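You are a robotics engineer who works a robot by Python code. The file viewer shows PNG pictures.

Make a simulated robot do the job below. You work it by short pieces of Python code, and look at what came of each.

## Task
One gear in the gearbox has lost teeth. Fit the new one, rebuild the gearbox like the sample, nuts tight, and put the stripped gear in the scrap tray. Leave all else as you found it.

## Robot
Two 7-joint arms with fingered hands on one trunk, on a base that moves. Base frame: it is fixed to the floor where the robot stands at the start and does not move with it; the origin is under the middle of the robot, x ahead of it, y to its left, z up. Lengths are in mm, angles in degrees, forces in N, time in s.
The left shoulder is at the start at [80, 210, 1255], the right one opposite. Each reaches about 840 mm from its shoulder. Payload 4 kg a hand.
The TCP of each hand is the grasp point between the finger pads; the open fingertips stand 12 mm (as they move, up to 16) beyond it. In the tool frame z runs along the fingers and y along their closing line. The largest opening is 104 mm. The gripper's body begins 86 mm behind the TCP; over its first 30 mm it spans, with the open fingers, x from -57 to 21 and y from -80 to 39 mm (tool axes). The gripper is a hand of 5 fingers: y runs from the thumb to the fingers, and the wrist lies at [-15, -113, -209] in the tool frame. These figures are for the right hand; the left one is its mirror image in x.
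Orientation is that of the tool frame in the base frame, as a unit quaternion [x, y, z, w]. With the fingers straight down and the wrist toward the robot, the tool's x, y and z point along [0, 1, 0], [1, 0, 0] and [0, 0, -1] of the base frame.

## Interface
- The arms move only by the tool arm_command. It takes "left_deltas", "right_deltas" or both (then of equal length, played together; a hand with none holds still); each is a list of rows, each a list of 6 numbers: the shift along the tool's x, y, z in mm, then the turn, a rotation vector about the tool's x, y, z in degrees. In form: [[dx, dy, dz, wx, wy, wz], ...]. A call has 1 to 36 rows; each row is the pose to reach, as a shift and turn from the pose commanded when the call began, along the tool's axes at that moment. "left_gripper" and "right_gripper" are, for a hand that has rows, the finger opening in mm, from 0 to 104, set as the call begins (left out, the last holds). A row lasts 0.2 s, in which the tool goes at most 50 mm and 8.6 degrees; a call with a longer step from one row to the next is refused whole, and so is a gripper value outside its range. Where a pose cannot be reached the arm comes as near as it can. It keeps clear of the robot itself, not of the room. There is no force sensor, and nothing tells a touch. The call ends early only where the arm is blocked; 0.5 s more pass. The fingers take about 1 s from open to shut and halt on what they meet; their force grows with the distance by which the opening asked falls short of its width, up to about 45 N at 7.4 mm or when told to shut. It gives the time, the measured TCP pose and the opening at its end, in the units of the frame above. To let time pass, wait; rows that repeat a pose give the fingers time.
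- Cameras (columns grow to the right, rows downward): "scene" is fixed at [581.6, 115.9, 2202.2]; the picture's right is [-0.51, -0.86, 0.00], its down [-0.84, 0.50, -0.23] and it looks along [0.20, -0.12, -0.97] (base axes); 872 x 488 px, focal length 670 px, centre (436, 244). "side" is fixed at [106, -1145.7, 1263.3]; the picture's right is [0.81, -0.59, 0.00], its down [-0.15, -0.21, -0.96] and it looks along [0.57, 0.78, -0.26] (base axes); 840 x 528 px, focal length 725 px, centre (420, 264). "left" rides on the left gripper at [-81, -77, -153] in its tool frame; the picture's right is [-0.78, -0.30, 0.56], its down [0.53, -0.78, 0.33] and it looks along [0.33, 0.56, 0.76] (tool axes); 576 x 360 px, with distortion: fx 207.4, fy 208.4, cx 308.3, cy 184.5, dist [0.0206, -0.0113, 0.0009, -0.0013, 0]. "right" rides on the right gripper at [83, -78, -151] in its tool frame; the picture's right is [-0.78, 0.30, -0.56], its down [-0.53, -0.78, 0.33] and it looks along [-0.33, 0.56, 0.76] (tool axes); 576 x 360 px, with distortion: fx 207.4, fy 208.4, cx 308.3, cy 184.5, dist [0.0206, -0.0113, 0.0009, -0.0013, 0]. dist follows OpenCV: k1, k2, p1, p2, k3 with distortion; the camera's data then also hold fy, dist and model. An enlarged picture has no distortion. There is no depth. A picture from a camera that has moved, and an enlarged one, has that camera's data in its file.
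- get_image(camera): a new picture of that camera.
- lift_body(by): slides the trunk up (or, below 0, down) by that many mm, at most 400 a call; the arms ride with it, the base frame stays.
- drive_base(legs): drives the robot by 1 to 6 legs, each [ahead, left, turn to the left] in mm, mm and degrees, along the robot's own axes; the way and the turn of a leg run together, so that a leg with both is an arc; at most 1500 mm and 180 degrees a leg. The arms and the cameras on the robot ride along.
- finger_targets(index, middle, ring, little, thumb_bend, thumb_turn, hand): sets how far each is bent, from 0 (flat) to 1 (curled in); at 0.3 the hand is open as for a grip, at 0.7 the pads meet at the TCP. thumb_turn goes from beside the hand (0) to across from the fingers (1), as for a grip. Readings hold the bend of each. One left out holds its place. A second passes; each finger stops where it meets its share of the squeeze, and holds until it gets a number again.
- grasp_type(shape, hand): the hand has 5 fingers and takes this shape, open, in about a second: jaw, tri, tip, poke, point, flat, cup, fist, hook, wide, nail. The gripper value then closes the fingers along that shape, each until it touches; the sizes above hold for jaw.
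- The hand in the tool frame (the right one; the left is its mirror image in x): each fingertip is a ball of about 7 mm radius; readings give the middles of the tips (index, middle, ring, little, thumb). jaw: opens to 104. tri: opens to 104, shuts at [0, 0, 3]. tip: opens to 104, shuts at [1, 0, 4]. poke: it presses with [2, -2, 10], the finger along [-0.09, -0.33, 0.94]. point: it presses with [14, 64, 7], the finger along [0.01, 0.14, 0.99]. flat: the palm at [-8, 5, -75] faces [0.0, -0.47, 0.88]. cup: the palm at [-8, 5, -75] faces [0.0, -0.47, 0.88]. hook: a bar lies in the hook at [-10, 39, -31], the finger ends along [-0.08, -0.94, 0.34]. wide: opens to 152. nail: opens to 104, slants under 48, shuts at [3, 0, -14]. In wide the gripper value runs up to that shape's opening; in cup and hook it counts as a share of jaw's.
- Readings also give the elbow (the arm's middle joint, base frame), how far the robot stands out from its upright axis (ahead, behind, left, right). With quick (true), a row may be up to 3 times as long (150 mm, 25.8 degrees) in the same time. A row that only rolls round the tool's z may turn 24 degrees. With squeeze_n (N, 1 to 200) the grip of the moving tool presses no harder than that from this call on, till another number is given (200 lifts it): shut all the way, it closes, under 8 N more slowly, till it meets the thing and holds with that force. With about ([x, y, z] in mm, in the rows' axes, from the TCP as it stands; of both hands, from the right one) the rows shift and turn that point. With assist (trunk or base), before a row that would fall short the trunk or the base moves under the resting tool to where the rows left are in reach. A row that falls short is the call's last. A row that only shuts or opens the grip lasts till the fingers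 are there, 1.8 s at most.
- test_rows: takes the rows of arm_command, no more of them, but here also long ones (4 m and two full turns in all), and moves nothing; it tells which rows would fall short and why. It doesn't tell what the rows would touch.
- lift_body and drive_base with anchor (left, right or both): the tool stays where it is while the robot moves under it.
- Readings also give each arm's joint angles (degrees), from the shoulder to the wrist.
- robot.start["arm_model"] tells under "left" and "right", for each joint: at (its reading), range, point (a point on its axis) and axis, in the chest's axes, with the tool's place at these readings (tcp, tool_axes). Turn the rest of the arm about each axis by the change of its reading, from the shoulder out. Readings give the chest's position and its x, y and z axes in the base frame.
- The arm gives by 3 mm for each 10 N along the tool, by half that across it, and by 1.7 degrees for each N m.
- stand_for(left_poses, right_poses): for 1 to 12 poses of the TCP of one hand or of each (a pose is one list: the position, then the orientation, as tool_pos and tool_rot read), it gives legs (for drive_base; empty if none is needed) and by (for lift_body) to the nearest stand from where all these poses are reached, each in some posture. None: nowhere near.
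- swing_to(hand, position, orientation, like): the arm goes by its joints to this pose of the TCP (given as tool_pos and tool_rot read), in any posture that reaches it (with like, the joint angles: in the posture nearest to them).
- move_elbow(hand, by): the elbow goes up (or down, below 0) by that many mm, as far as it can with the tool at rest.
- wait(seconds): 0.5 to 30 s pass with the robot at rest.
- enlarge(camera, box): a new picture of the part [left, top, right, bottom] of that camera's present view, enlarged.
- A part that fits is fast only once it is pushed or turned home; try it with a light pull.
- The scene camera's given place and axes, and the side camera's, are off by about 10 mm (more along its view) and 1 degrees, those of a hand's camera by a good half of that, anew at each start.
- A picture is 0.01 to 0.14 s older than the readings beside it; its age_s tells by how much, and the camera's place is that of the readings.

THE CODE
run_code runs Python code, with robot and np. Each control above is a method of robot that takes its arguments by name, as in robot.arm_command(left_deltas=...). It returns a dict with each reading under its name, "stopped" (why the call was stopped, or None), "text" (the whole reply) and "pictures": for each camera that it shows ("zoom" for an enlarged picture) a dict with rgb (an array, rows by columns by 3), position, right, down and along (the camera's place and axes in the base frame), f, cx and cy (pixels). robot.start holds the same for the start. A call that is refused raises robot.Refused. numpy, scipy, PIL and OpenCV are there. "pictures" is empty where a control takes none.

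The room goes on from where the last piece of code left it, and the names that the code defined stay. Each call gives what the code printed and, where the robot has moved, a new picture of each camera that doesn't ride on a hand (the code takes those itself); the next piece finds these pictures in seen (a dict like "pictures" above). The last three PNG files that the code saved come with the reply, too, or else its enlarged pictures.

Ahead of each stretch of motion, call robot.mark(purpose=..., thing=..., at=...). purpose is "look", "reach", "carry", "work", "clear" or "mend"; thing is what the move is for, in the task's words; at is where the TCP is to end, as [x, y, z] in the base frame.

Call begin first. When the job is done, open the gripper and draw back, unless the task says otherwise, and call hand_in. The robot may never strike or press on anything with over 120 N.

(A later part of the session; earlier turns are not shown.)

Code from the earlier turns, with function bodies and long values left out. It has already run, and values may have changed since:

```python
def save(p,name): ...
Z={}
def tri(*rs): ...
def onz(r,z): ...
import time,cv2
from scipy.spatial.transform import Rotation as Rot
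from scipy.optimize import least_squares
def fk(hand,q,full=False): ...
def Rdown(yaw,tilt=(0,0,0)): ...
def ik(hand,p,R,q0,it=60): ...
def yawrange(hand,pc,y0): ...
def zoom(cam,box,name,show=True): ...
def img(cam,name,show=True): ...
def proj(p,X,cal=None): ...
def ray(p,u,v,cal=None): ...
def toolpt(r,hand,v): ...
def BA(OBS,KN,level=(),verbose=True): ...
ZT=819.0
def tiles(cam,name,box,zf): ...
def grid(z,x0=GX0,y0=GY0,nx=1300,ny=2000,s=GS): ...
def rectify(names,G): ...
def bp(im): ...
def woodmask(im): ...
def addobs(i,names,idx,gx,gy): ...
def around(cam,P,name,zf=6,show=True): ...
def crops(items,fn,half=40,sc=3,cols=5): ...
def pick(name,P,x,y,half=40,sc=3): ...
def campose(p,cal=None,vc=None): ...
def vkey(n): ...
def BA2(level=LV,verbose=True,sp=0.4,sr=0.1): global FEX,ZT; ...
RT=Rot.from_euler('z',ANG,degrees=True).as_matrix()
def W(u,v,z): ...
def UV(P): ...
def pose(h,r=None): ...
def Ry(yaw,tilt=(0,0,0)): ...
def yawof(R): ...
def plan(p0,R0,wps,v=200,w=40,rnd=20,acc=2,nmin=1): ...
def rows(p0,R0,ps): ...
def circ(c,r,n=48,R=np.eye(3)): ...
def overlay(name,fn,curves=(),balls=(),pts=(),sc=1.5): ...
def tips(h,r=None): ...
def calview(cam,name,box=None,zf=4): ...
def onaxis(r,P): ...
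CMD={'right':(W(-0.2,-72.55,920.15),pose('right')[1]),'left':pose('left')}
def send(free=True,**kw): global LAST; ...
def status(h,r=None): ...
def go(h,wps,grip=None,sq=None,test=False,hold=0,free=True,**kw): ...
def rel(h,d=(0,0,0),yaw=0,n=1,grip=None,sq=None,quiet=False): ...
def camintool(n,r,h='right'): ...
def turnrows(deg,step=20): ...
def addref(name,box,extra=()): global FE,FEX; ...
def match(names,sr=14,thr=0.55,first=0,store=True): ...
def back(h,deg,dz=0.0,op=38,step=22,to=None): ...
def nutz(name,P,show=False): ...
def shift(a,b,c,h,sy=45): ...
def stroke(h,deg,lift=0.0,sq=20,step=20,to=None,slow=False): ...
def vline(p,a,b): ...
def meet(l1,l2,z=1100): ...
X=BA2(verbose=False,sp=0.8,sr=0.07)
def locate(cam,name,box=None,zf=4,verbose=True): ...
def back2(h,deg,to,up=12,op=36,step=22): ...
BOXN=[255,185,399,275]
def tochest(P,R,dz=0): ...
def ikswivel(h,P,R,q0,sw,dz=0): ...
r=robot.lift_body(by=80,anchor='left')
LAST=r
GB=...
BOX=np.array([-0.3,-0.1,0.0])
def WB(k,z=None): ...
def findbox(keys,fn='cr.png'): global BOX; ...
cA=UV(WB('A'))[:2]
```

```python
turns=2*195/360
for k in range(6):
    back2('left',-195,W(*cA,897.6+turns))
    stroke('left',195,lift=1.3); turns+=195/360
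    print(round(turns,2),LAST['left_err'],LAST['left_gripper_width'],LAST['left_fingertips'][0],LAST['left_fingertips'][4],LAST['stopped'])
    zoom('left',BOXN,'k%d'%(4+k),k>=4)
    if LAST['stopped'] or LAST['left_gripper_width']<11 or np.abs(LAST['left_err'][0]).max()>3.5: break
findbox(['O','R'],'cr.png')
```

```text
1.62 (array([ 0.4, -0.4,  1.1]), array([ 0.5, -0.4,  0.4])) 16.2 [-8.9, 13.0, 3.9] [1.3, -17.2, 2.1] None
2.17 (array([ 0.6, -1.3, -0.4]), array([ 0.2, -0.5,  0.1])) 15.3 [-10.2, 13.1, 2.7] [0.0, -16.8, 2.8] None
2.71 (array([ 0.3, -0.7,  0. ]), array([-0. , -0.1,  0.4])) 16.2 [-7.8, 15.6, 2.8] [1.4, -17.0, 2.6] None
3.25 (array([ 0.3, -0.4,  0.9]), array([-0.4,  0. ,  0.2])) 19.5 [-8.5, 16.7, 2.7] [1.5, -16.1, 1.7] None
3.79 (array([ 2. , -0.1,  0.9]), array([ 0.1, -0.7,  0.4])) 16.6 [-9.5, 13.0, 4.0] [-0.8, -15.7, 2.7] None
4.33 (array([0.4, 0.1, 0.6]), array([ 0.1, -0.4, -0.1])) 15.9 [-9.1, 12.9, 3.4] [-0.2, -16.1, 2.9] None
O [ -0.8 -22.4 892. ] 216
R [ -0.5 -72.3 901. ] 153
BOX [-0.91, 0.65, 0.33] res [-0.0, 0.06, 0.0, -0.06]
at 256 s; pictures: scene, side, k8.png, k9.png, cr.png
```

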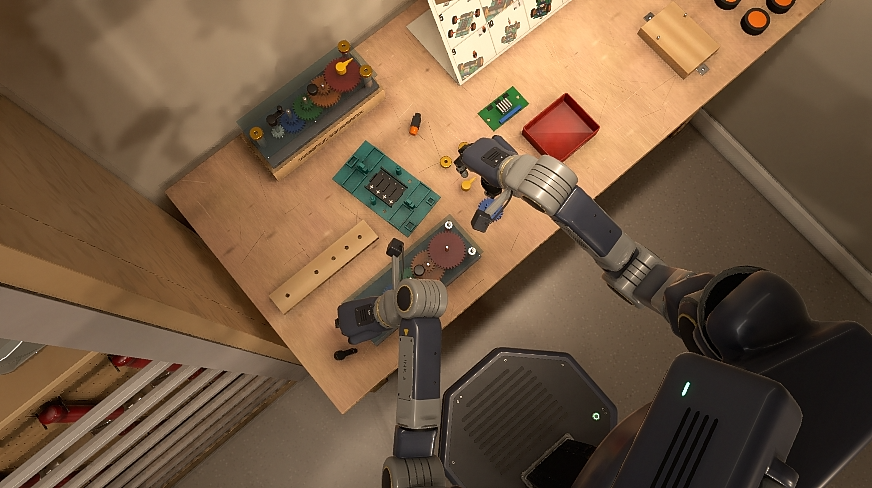

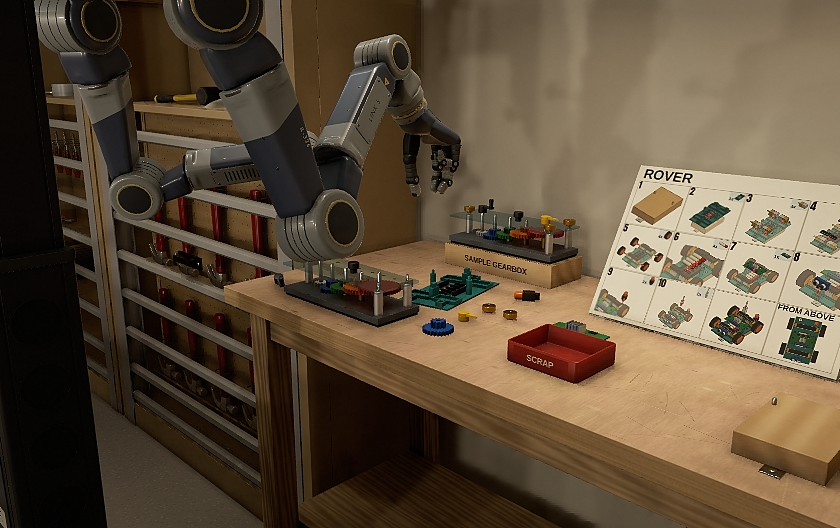

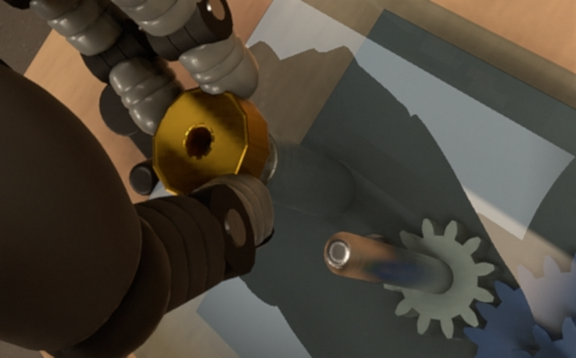

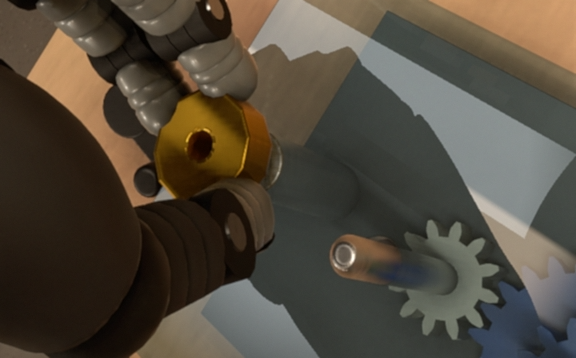

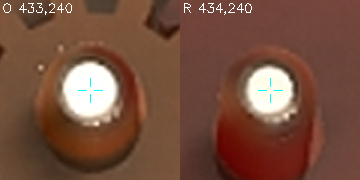

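```python
robot.mark(purpose='carry',thing='nut',at=W(68,222,832).tolist())
rel('left',(0,0,4),n=2); zoom('left',BOXN,'k10')
```

```text
left t 257.1 cmd [ -1.6 143.5 906.7] 60.0 err [-0.1 -1.  -0.7] [ 0.  -0.3 -0.3] w 15.9 stopped None
   tips [-7.8, 12.8, 4.7] [8.9, 14.8, 3.7] [0.2, -17.1, 2.1] q [16.0, 22.1, -56.7, 86.5, -19.2, -103.5, 94.1] elbow [-290.9  248.7 1050.7] chestz 1334.8
at 257 s; pictures: scene, side, k10.png
```

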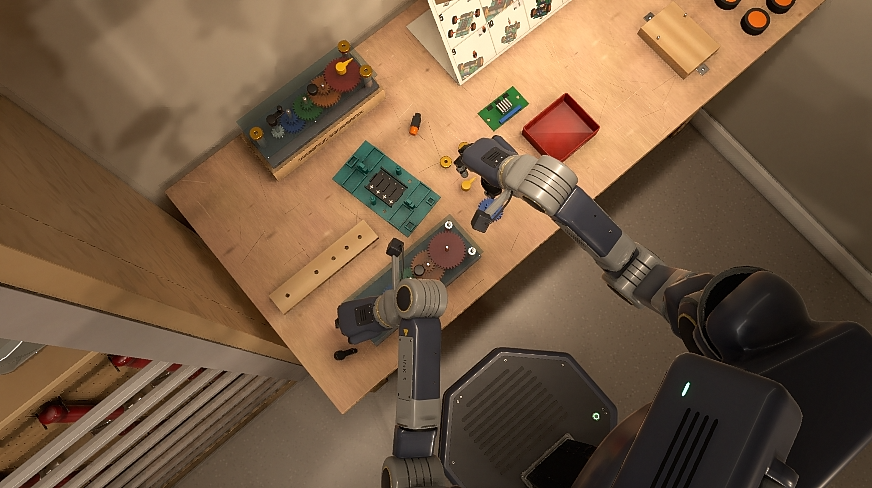

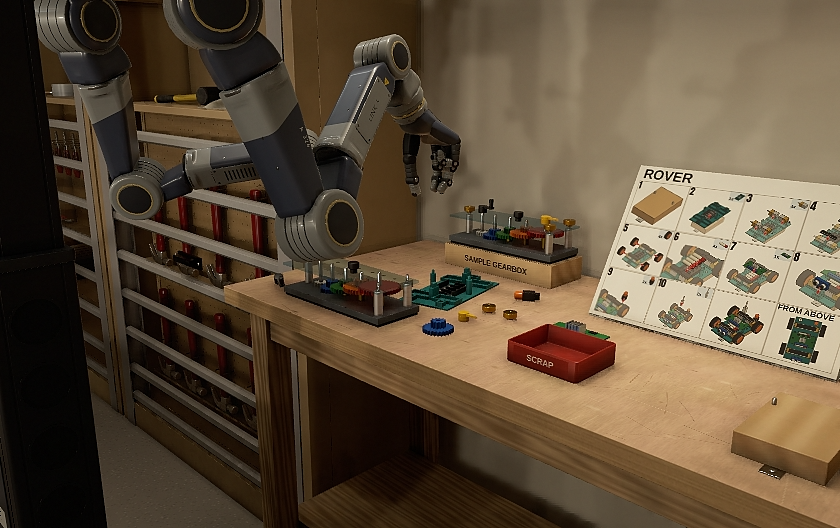

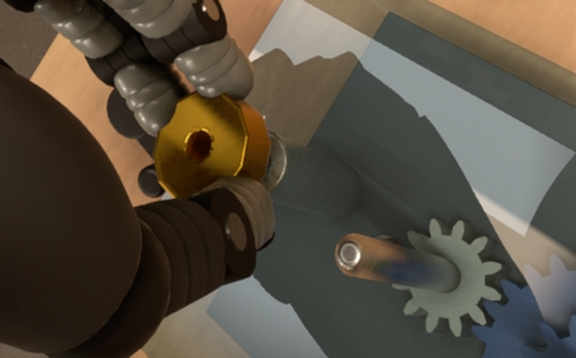

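```python
go('left',[(W(*cA,932),Ry(57),70),(W(55,208,915),Ry(20)),(W(68,222,868),Ry(5)),(W(68,222,831.8),Ry(0),70)],w=38)
locate('left','L13')
around('left',W(68,222,830),'c3',4); Z['c3']['view']='L13'
overlay('c3','c3.png',[circ(W(68,222,ZT+14),13)],tips('left'),sc=1.5)
around('side',W(68,222,835),'a',9)
```

```text
left t 260.0 cmd [ 68.2 221.8 832. ] 0.0 err [ 0.7 -0.6  0.9] [-0.2 -0.1  0. ] w 17.1 stopped None
   tips [-9.1, 12.9, 4.2] [8.9, 14.0, 4.3] [0.1, -17.8, 2.6] q [53.3, 19.6, -65.7, 76.4, 10.2, -48.4, 13.0] elbow [-342.8  292.9 1049.8] chestz 1334.6
L13_0 122 [2.1 0.8] [0.4 0.4]
L13 n 122 corr [0.23, 0.7, -0.04, 0.0, -0.06, 0.21] med 0.034
at 260 s; pictures: scene, side, c3.png, a.png
```

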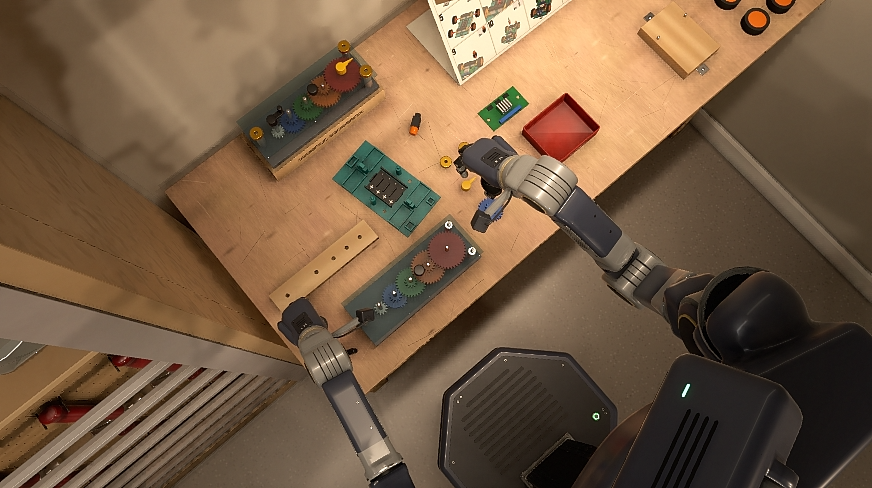

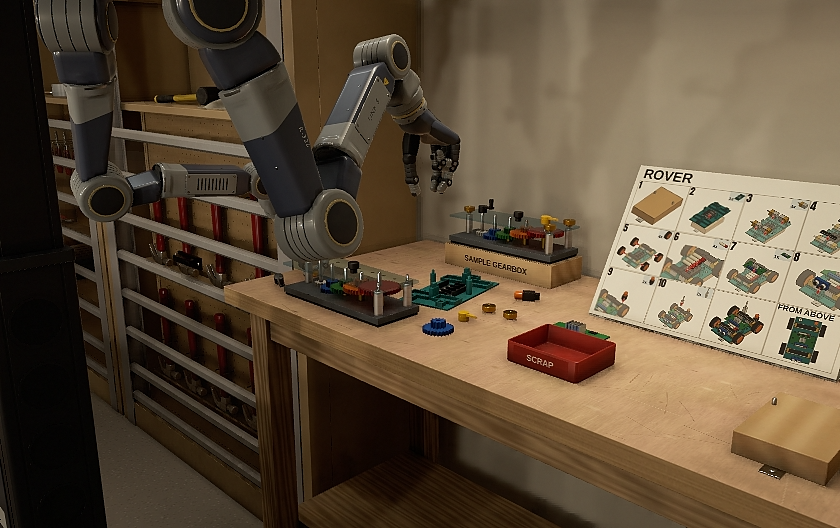

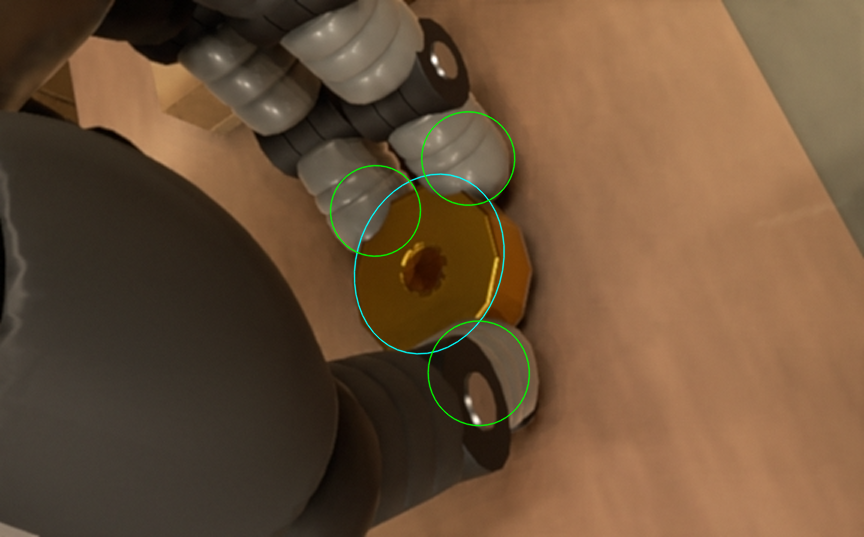

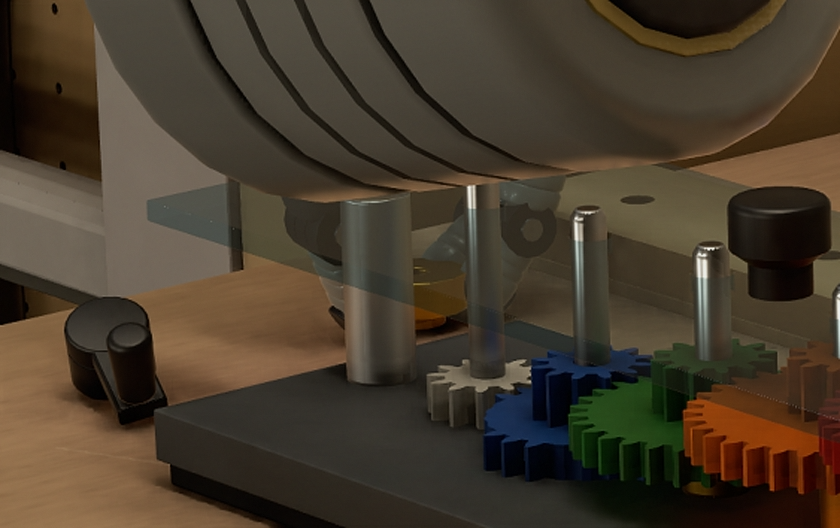

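```python
for n,u,v in (('s1',58,267),('s2',374,114),('s2',578,345)): print(UV(onz(ray(n,u,v),884.9)))
print('cover top',onaxis(ray('d1',67,171),onz(ray('s1',58,267),884.9)+RT@[-104,0,0]))
robot.mark(purpose='clear',thing='nut',at=W(68,222,885).tolist())
rel('left',grip=40,quiet=True)
cK=UV(WB((0,0,0)))[:2]
robot.mark(purpose='reach',thing='cover',at=W(*cK,902.5).tolist())
go('left',[(W(68,222,900),Ry(0),130),(W(30,110,950),Ry(0)),(W(*cK,932),Ry(0),150)],rnd=30)
locate('left','L14')
around('left',WB((0,0,906)),'c3',3); Z['c3']['view']='L14'
overlay('c3','c3.png',[circ(WB((0,0,906.3)),11),circ(WB('G'),2.5),circ(WB('O'),2.5),circ(WB('R'),2.5)],tips('left'),sc=1.5)
around('side',WB((0,0,906)),'a',6); overlay('a','a.png',[circ(WB((0,0,906.3)),11)],tips('left'),sc=1)
```

```text
[ 51.5 158.4 884.9]
[  51.2 -124.3  884.9]
[ -51.8 -124.   884.9]
cover top (np.float64(885.3135285522011), np.float64(-0.3458094067586007))
left t 264.2 cmd [ -1.1   0.6 932.1] 0.1 err [-0.9 -0.2  0.4] [ 0.1 -0.2  0.2] w 40.8 stopped None
   tips [-8.3, 26.8, 4.8] [9.8, 27.3, 3.8] [0.0, -28.9, 2.7] q [15.7, 25.2, -68.0, 93.5, -6.8, -80.9, 55.1] elbow [-271.9  259.3 1062. ] chestz 1333.7
L14_0 101 [-0.1  0.8] [1. 1.]
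L14 n 101 corr [-0.77, -1.11, 0.58, 0.08, -0.06, 0.05] med 0.078
at 264 s; pictures: scene, side, c3.png, a.png
```

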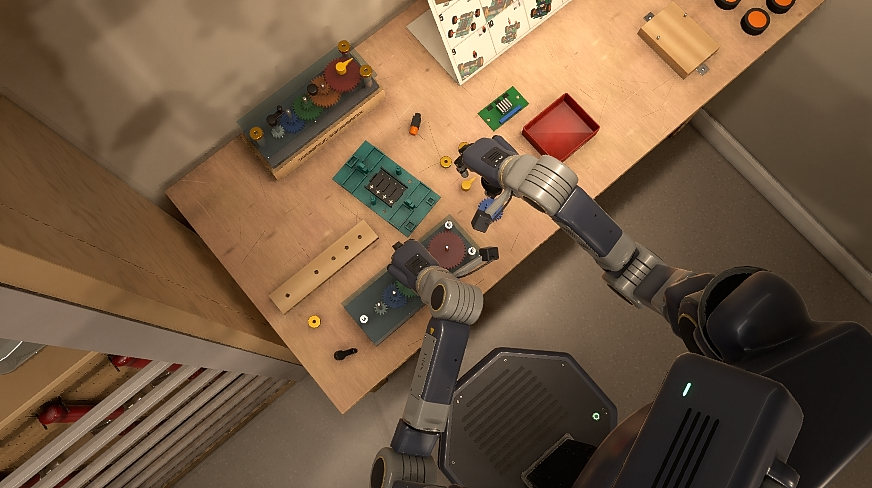

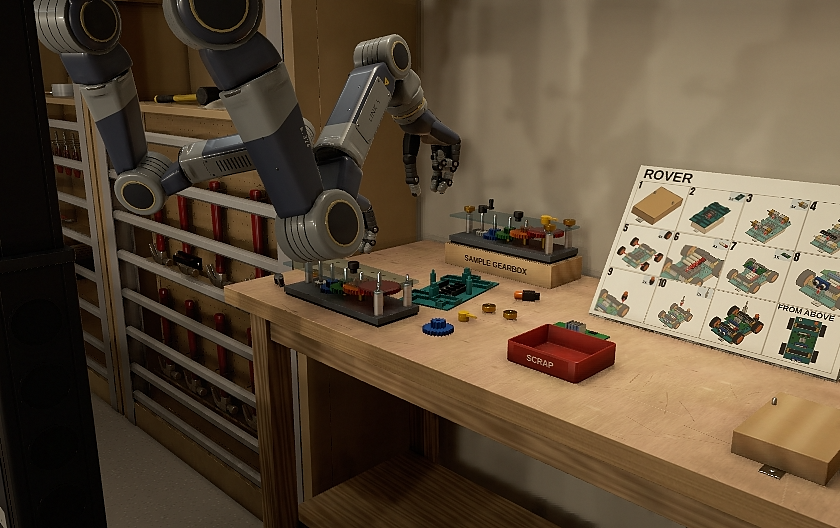

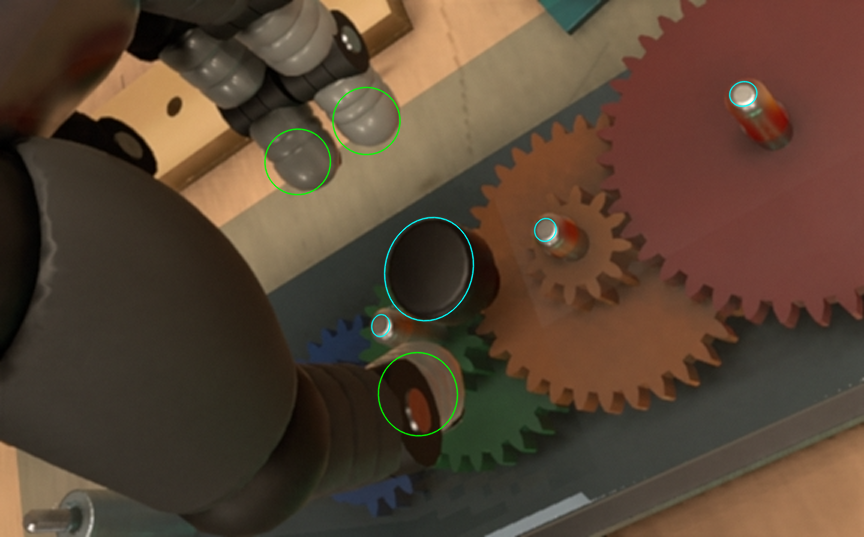

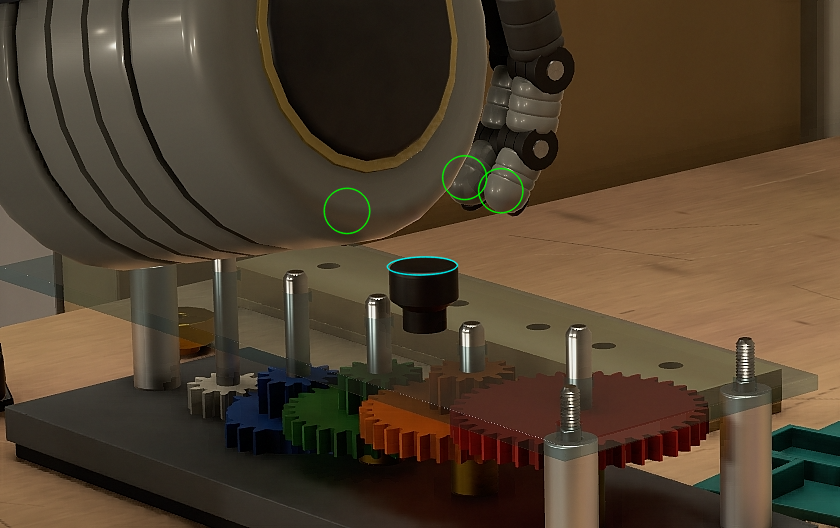

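```python
go('left',[(W(-0.8,1.3,901.8),Ry(0))],v=60)
rel('left',grip=0,sq=35)
around('side',WB((0,0,880)),'cv0',5.5,False)
robot.mark(purpose='carry',thing='cover',at=W(145,125,852).tolist())
rel('left',(0,0,5),n=3)
around('side',WB((0,0,880)),'cv1',5.5); around('left',WB((0,0,906)),'c3',3)
```

```text
left t 265.2 cmd [ -0.8   1.  901.5] 0.1 err [ 0.2 -1.3 -1. ] [-0.   0.   0.2] w 40.8 stopped None
   tips [-8.3, 26.8, 4.8] [9.8, 27.3, 3.8] [0.0, -28.9, 2.7] q [16.9, 22.4, -68.9, 89.5, -9.1, -75.4, 55.6] elbow [-283.1  257.2 1054.1] chestz 1333.7
left t 266.7 cmd [ -0.8   1.  901.5] 0.1 err [ 0.7 -0.9 -0.2] [ 0.1 -0.1  0.1] w 15.5 stopped None
   tips [-9.0, 13.9, 4.1] [8.8, 14.4, 4.6] [-0.1, -19.0, 3.1] q [16.9, 22.5, -68.9, 89.5, -9.1, -75.4, 55.6] elbow [-283.1  257.2 1054.1] chestz 1333.7
left t 267.8 cmd [ -0.8   1.  906.5] 0.1 err [-1.   0.9 -0.8] [-0.   0.   0.3] w 10.9 stopped None
   tips [-9.9, 12.8, 3.4] [6.9, 10.8, 2.5] [-1.2, -15.2, 2.9] q [16.8, 22.6, -68.7, 90.2, -9.0, -76.2, 55.4] elbow [-285.   257.3 1055.3] chestz 1334.3
at 268 s; pictures: scene, side, cv1.png, c3.png
```

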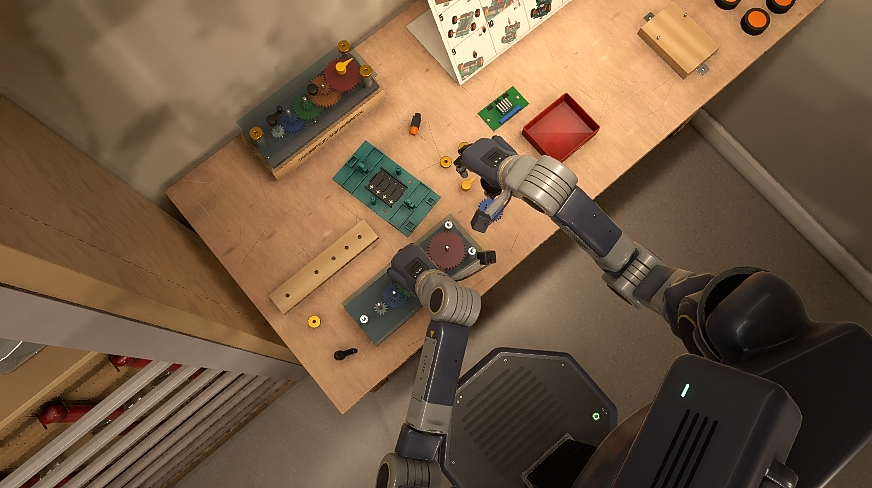

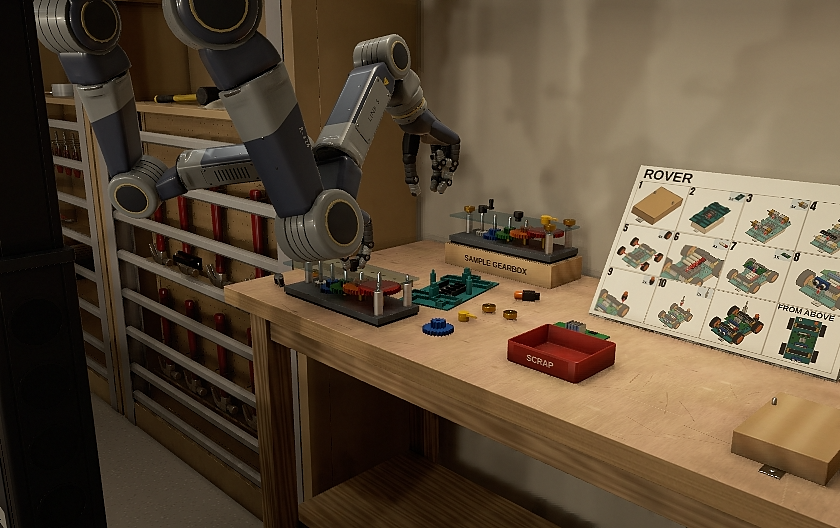

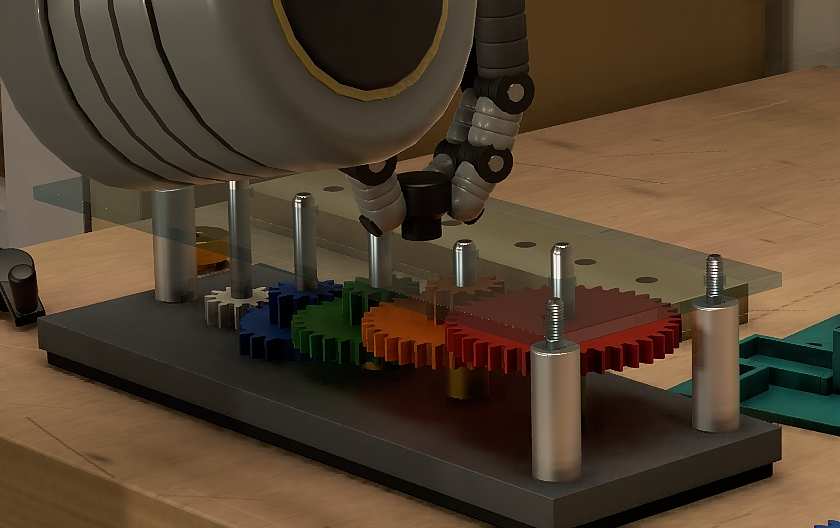

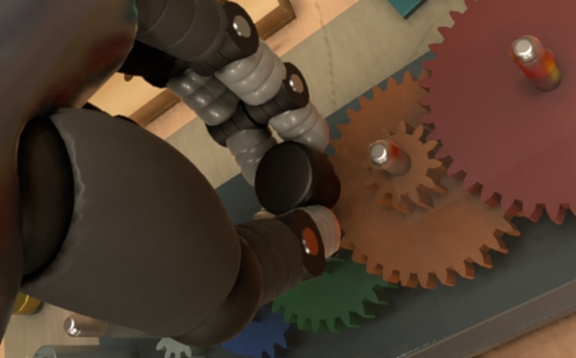

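```python
print(Z['cv0']['cx'],Z['cv1']['cx'],Z['cv0']['cy'],Z['cv1']['cy'])
CC={'nl':(-51.6,158.4),'nr':(-51.6,-124.2),'fr':(51.4,-124.2),'fl':(51.4,158.4)}
it=[]
for n in ('cv0','cv1'):
    for k in ('nl','nr','fr'): it.append((n,WB(CC[k]+(884.9,)),n+k))
crops(it,'cr.png',half=30,sc=5,cols=3)
```

```text
785.1 785.1 198.1 198.1
at 268 s; pictures: cr.png
```

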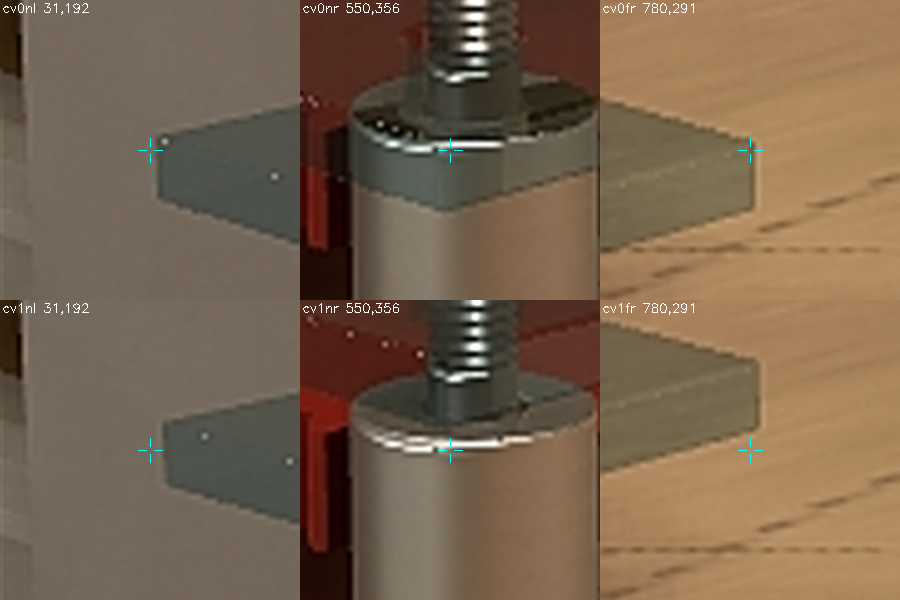

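```python
def Ruv(ru=0,rv=0): return Rot.from_rotvec(RT@np.radians([ru,rv,0])).as_matrix()
go('left',[(W(-0.8,1.0,916),Ruv(0.9)@Ry(0),18),(W(-0.8,1.0,940),Ruv(0.9)@Ry(0),30)],free=False)
around('side',WB((0,0,890)),'cv2',5); around('left',WB((0,0,906)),'c3',2)
```

```text
left t 269.9 cmd [ -0.8   1.  940. ] 0.0 err [-0.4 -1.9  0. ] [-0.2  0.2 -0.1] w 8.5 stopped None
   tips [-10.1, 15.7, 4.4] [9.9, -2.4, -2.1] [-14.0, -8.6, 0.1] q [14.9, 26.5, -67.6, 94.2, -5.7, -82.8, 54.6] elbow [-267.3  259.3 1062.6] chestz 1333.2
at 270 s; pictures: scene, side, cv2.png, c3.png
```

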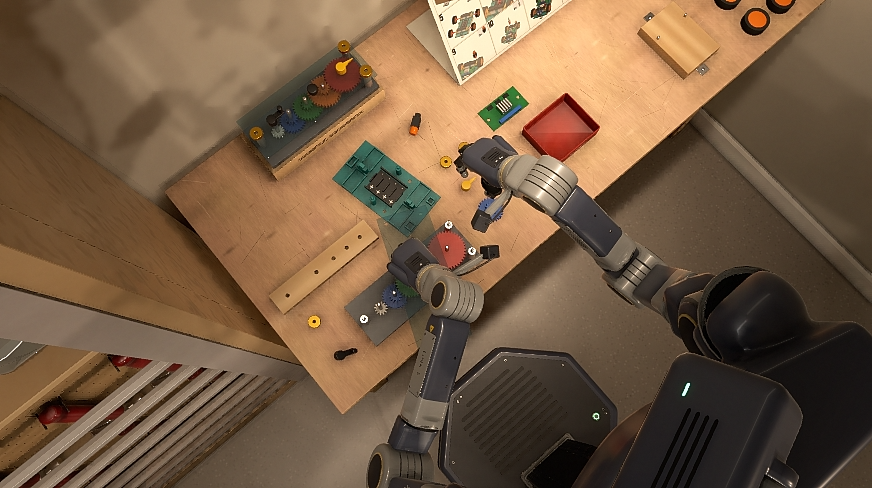

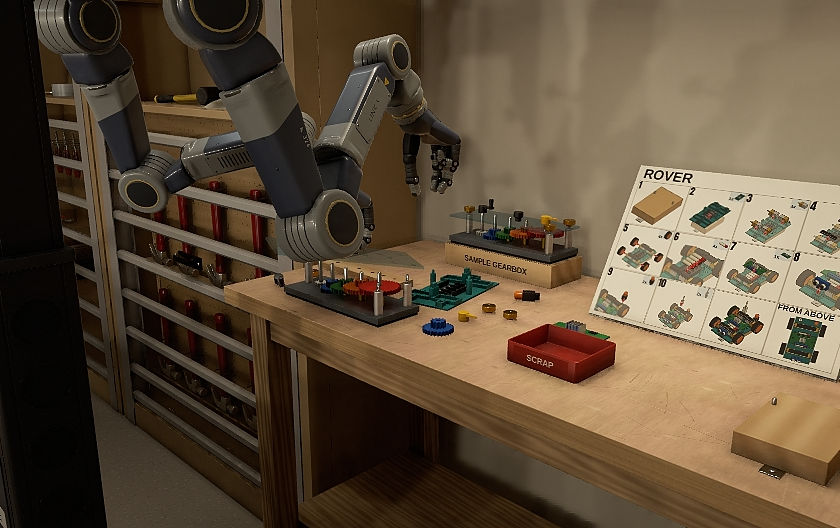

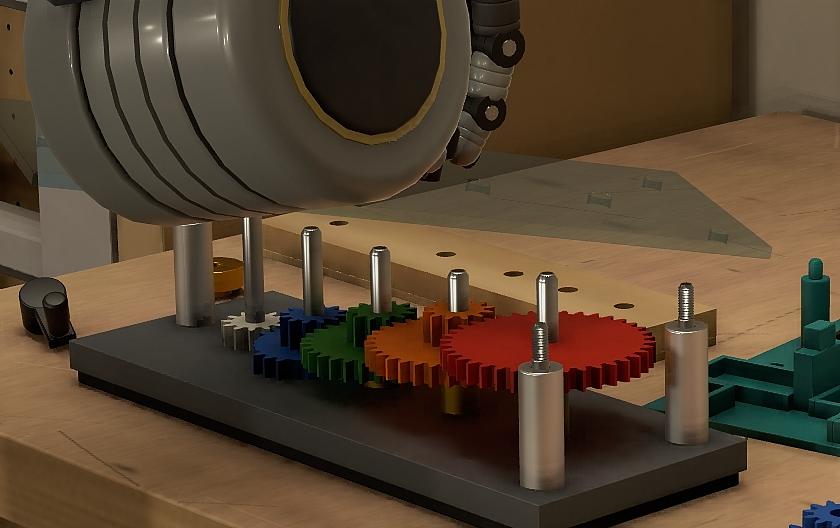

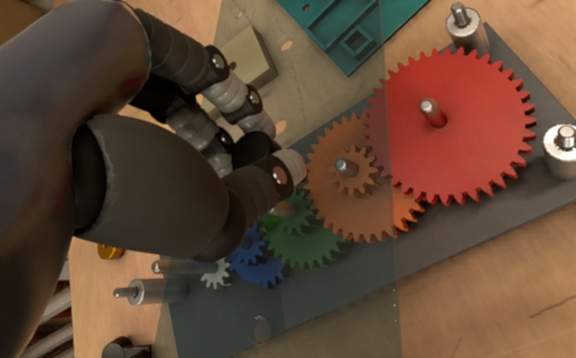

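```python
print(LAST['left_fingertips'],LAST['left_bend'])
zoom('scene',[340,205,500,365],'q1'); zoom('side',[225,215,435,300],'q2'); zoom('left',[200,60,576,360],'q3')
```

```text
[[-10.1, 15.7, 4.4], [9.9, -2.4, -2.1], [25.5, -3.8, -65.1], [36.9, -4.9, -71.0], [-14.0, -8.6, 0.1]] [0.63, 0.74, 1.0, 1.0, 0.67, 0.95]
at 270 s; pictures: q1.png, q2.png, q3.png
```

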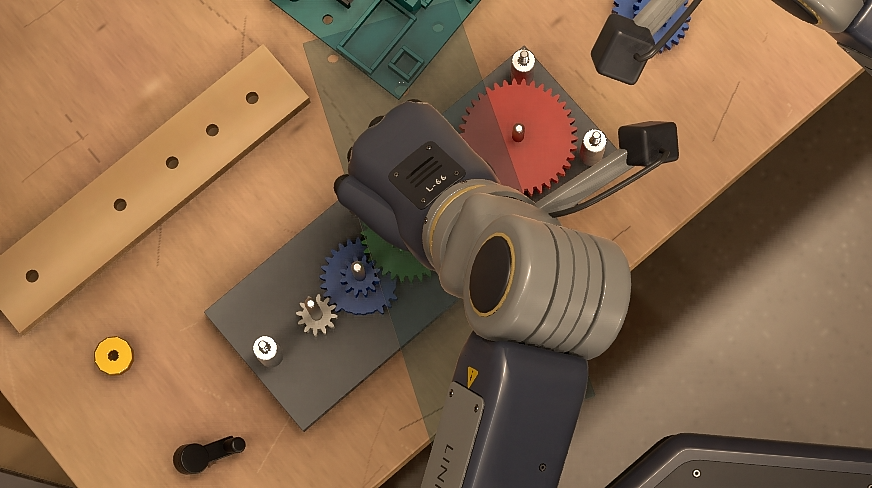

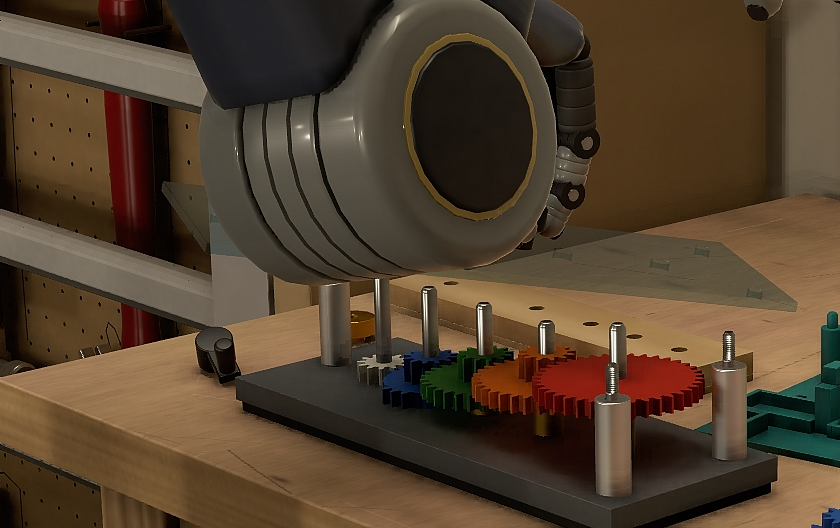

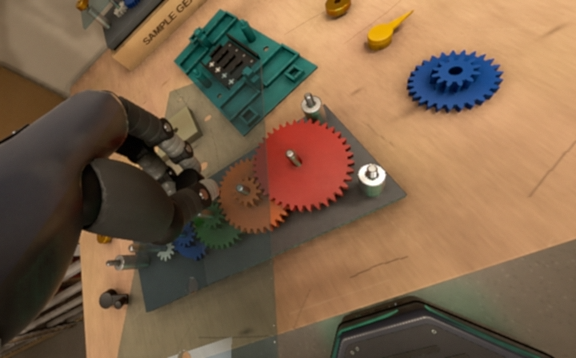

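```python
CP={k:np.array(v+(0.,)) for k,v in CC.items()}
for k in GB: CP['h'+k]=np.array([GB[k][0],GB[k][1],-2.5])
CP['knob']=np.array([0,0,21.4])
def rigid(x): return W(*x[:3]),RT@Rot.from_euler('z',x[5],degrees=True).as_matrix() if False else RT@Rot.from_rotvec(np.radians([x[3],x[4],0])).as_matrix()@Rot.from_euler('z',x[5],degrees=True).as_matrix()
def fitpose(obs,model,x0,prior=None):
    def f(x):
        o,R=rigid(x); out=[]
        for n,k,u,v in obs:
            P=o+R@model[k]; p=Z[n]; out.append((proj(p,P)-(u,v))*np.linalg.norm(P-p['position'])/p['f'])
        if prior is not None: out.append((x-x0)/np.array(prior))
        return np.concatenate(out)
    s=least_squares(f,x0,loss='soft_l1',f_scale=0.5); print('pose',np.round(s.x,2).tolist(),'res',np.round(s.fun,1).tolist()); return s.x
xc=fitpose([('q2','fr',723,241),('q2','nr',797,304),('q2','fl',162,183),('q2','hSC',703,250),('q2','hR',660,263),('q2','hSB',755,292),('q2','hO',563,253),('q1','fr',304,42),('q3','fr',170,92)],CP,np.array([0,0,920,0,0,65.]))
o,R=rigid(xc)
for k in ('fl','fr','nl','nr','knob'): print(k,UV(o+R@CP[k]))
def covercurves(x):
    o,R=rigid(x); return [np.array([o+R@CP[k] for k in ('fl','fr','nr','nl','fl')]),circ(o+R@CP['knob'],11,R=R)]+[circ(o+R@CP['h'+k]+R[:,2]*2.5,4.5 if k in 'IBGOR' else 3.7,R=R) for k in GB]
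overlay('q2','q2.png',covercurves(xc),tips('left'),sc=1.3); overlay('q3','q3.png',covercurves(xc),tips('left'),sc=2)
around('left',o+R@CP['knob'],'q4',5)
```

```text
pose [0.81, -0.62, 924.99, 6.87, 8.75, 66.36] res [-0.2, -0.6, -0.1, -2.1, 0.8, -0.2, 0.5, 0.1, 0.1, 0.5, -0.1, 0.1, -0.3, 0.7, 0.1, 0.3, 0.0, -0.0]
fl [-121.2  108.1  957. ]
fr [133.6  -2.1 904.3]
nl [-162.9   14.   952.1]
nr [ 91.9 -96.2 899.3]
knob [  4.1  -3.2 946. ]
at 270 s; pictures: q2.png, q3.png, q4.png
```

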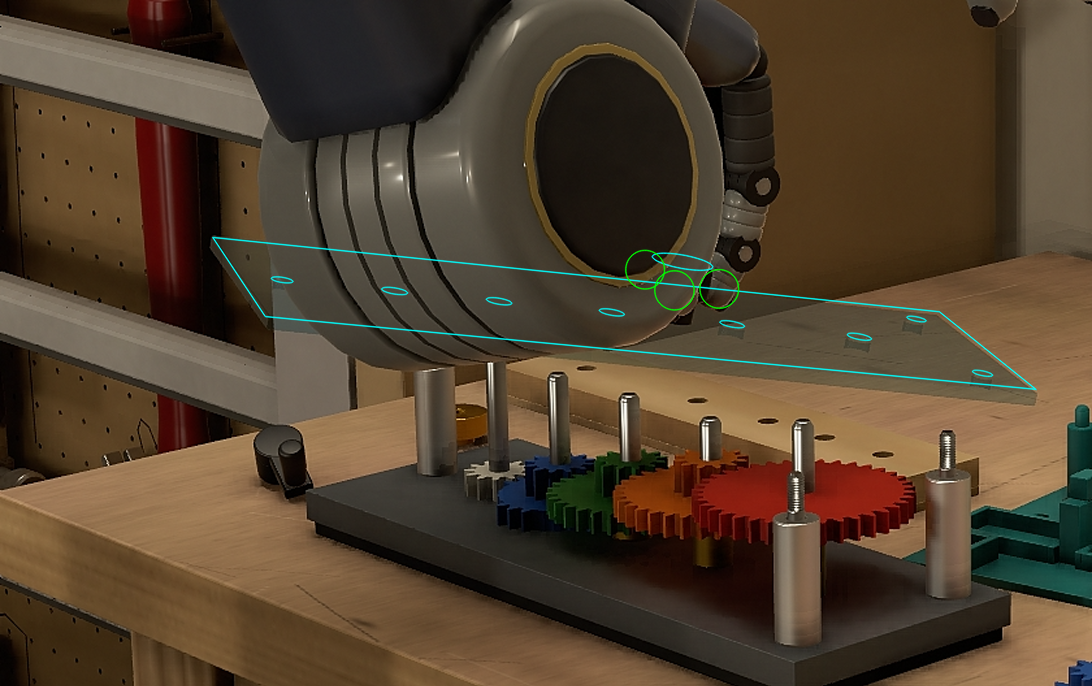

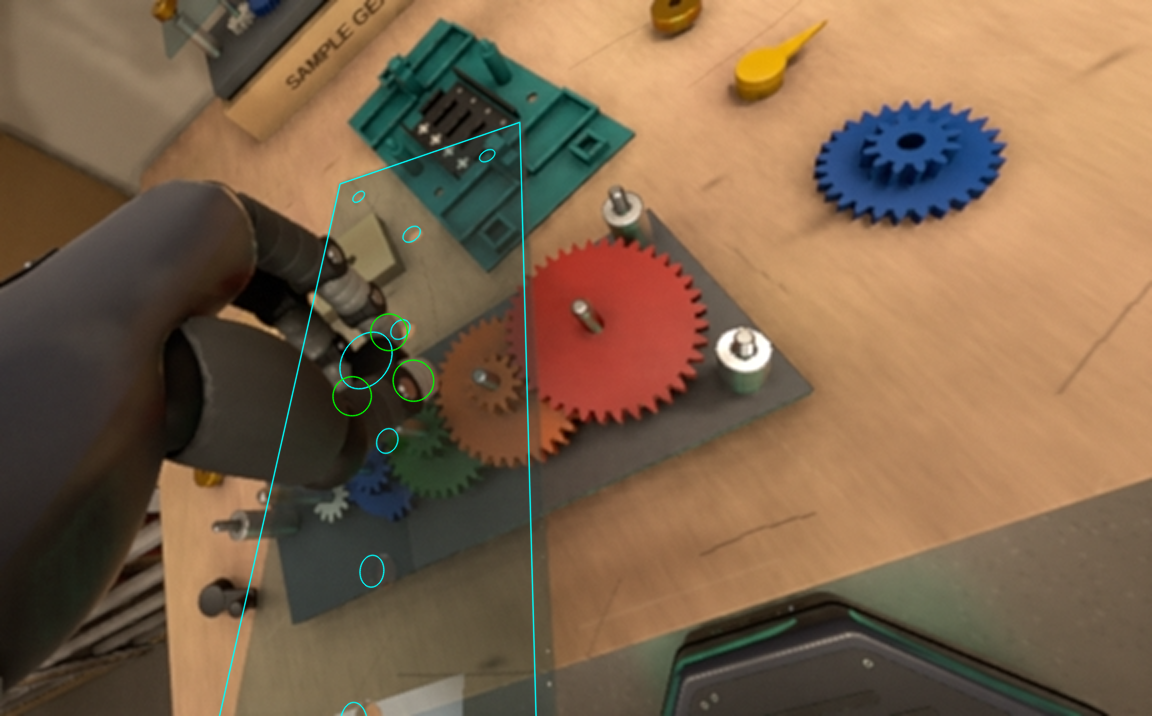

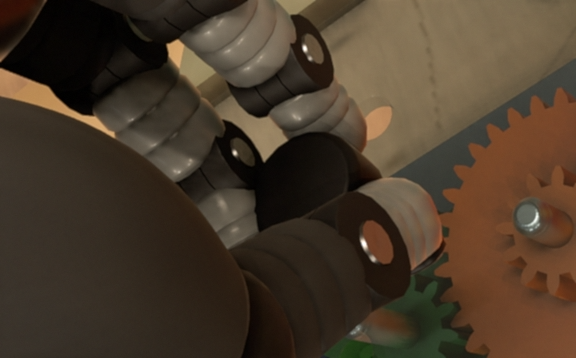

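```python
def handfor(h,xnow,xdes):
    o,R=rigid(xnow); o2,R2=rigid(np.array(xdes,float)); p,Rh=CMD[h]; dR=R2@R.T
    return o2+dR@(p-o),dR@Rh
w1=handfor('left',xc,[3,3,950,1.5,2,58]); w2=handfor('left',xc,[110,95,945,0,0,5]); w3=handfor('left',xc,[145,122,900,0,0,0]); w4=handfor('left',xc,[145,122,855,0,0,0])
for w_ in (w1,w2,w3,w4): print(UV(w_[0]),'wrist',UV(w_[0]+w_[1]@[15,-113,-209]),'cam',UV(w_[0]+w_[1]@[-83,-78,-151]))
wp=[w1+(50,),w2+(100,),w3+(80,),w4+(60,)]
go('left',wp,test=True,w=25)
```

```text
[  0.2   6.5 964.5] wrist [-129.8   57.5 1157.3] cam [-104.   -49.6 1112. ]
[111.1 100.  959.3] wrist [  73.6  242.8 1146. ] cam [   3.6  155.9 1104.5]
[146.6 126.9 914.3] wrist [ 121.6  272.4 1101. ] cam [  44.3  191.9 1059.5]
[146.6 126.9 869.3] wrist [ 121.6  272.4 1056. ] cam [  44.3  191.9 1014.5]
22 every row is in reach
left fingertips at the last pose, as now bent (base frame): [[925.0, 127.0, 868.0], [932.0, 153.0, 870.0], [944.0, 174.0, 930.0], [953.0, 183.0, 934.0], [908.0, 145.0, 869.0]]
at 270 s; pictures: scene, side
```

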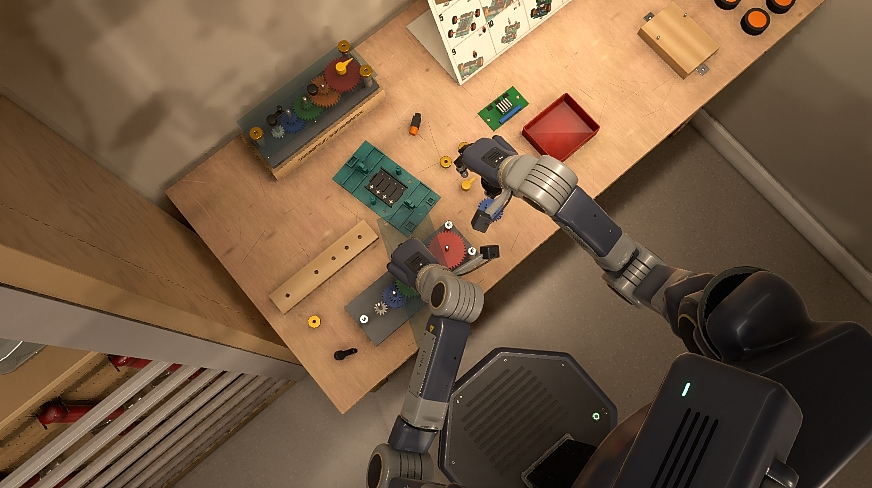

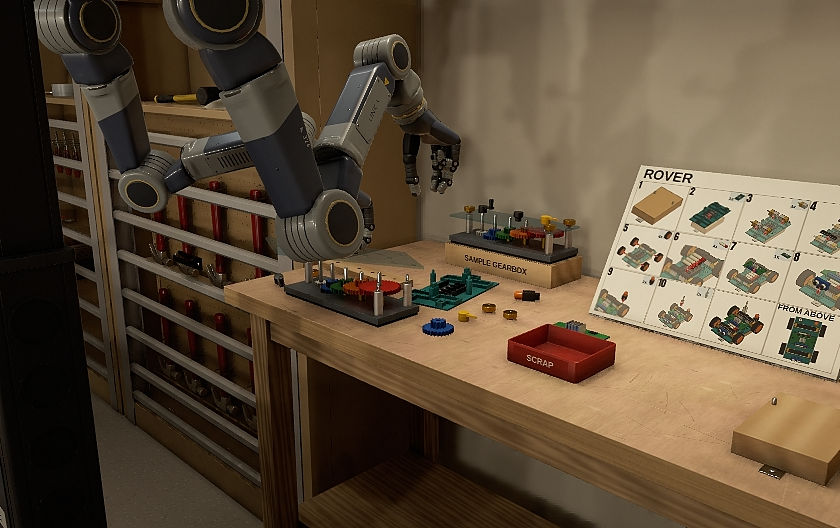

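```python
w2=handfor('left',xc,[108,88,945,0,0,16]); w3=handfor('left',xc,[141,110,900,0,0,12]); w4=handfor('left',xc,[141,110,856,0,0,12])
print('wrist',UV(w4[0]+w4[1]@[15,-113,-209]))
robot.mark(purpose='carry',thing='cover',at=w4[0].tolist())
go('left',[w1+(50,),w2+(100,),w3+(80,),w4+(60,)],w=25)
xc2=np.array([141,110,856,0,0,12.])
around('side',W(141,110,856),'q2',4); around('scene',W(141,130,856),'q1',3)
overlay('q2','q2.png',covercurves(xc2),tips('left'),sc=1.3); overlay('q1','q1.png',covercurves(xc2),sc=1.3)
```

```text
wrist [  86.9  252.3 1057. ]
left t 274.3 cmd [141.5 114.8 870. ] -53.7 err [ 0.2 -1.4 -1.2] [0.1 0.1 0.2] w 8.1 stopped None
   tips [-8.5, 17.2, 5.4] [10.5, 0.5, -0.8] [-11.9, -8.3, 0.8] q [26.5, 46.8, -59.2, 42.2, 85.3, -51.4, -63.3] elbow [-201.5  317.  1119.9] chestz 1332.6
at 274 s; pictures: scene, side, q2.png, q1.png
```

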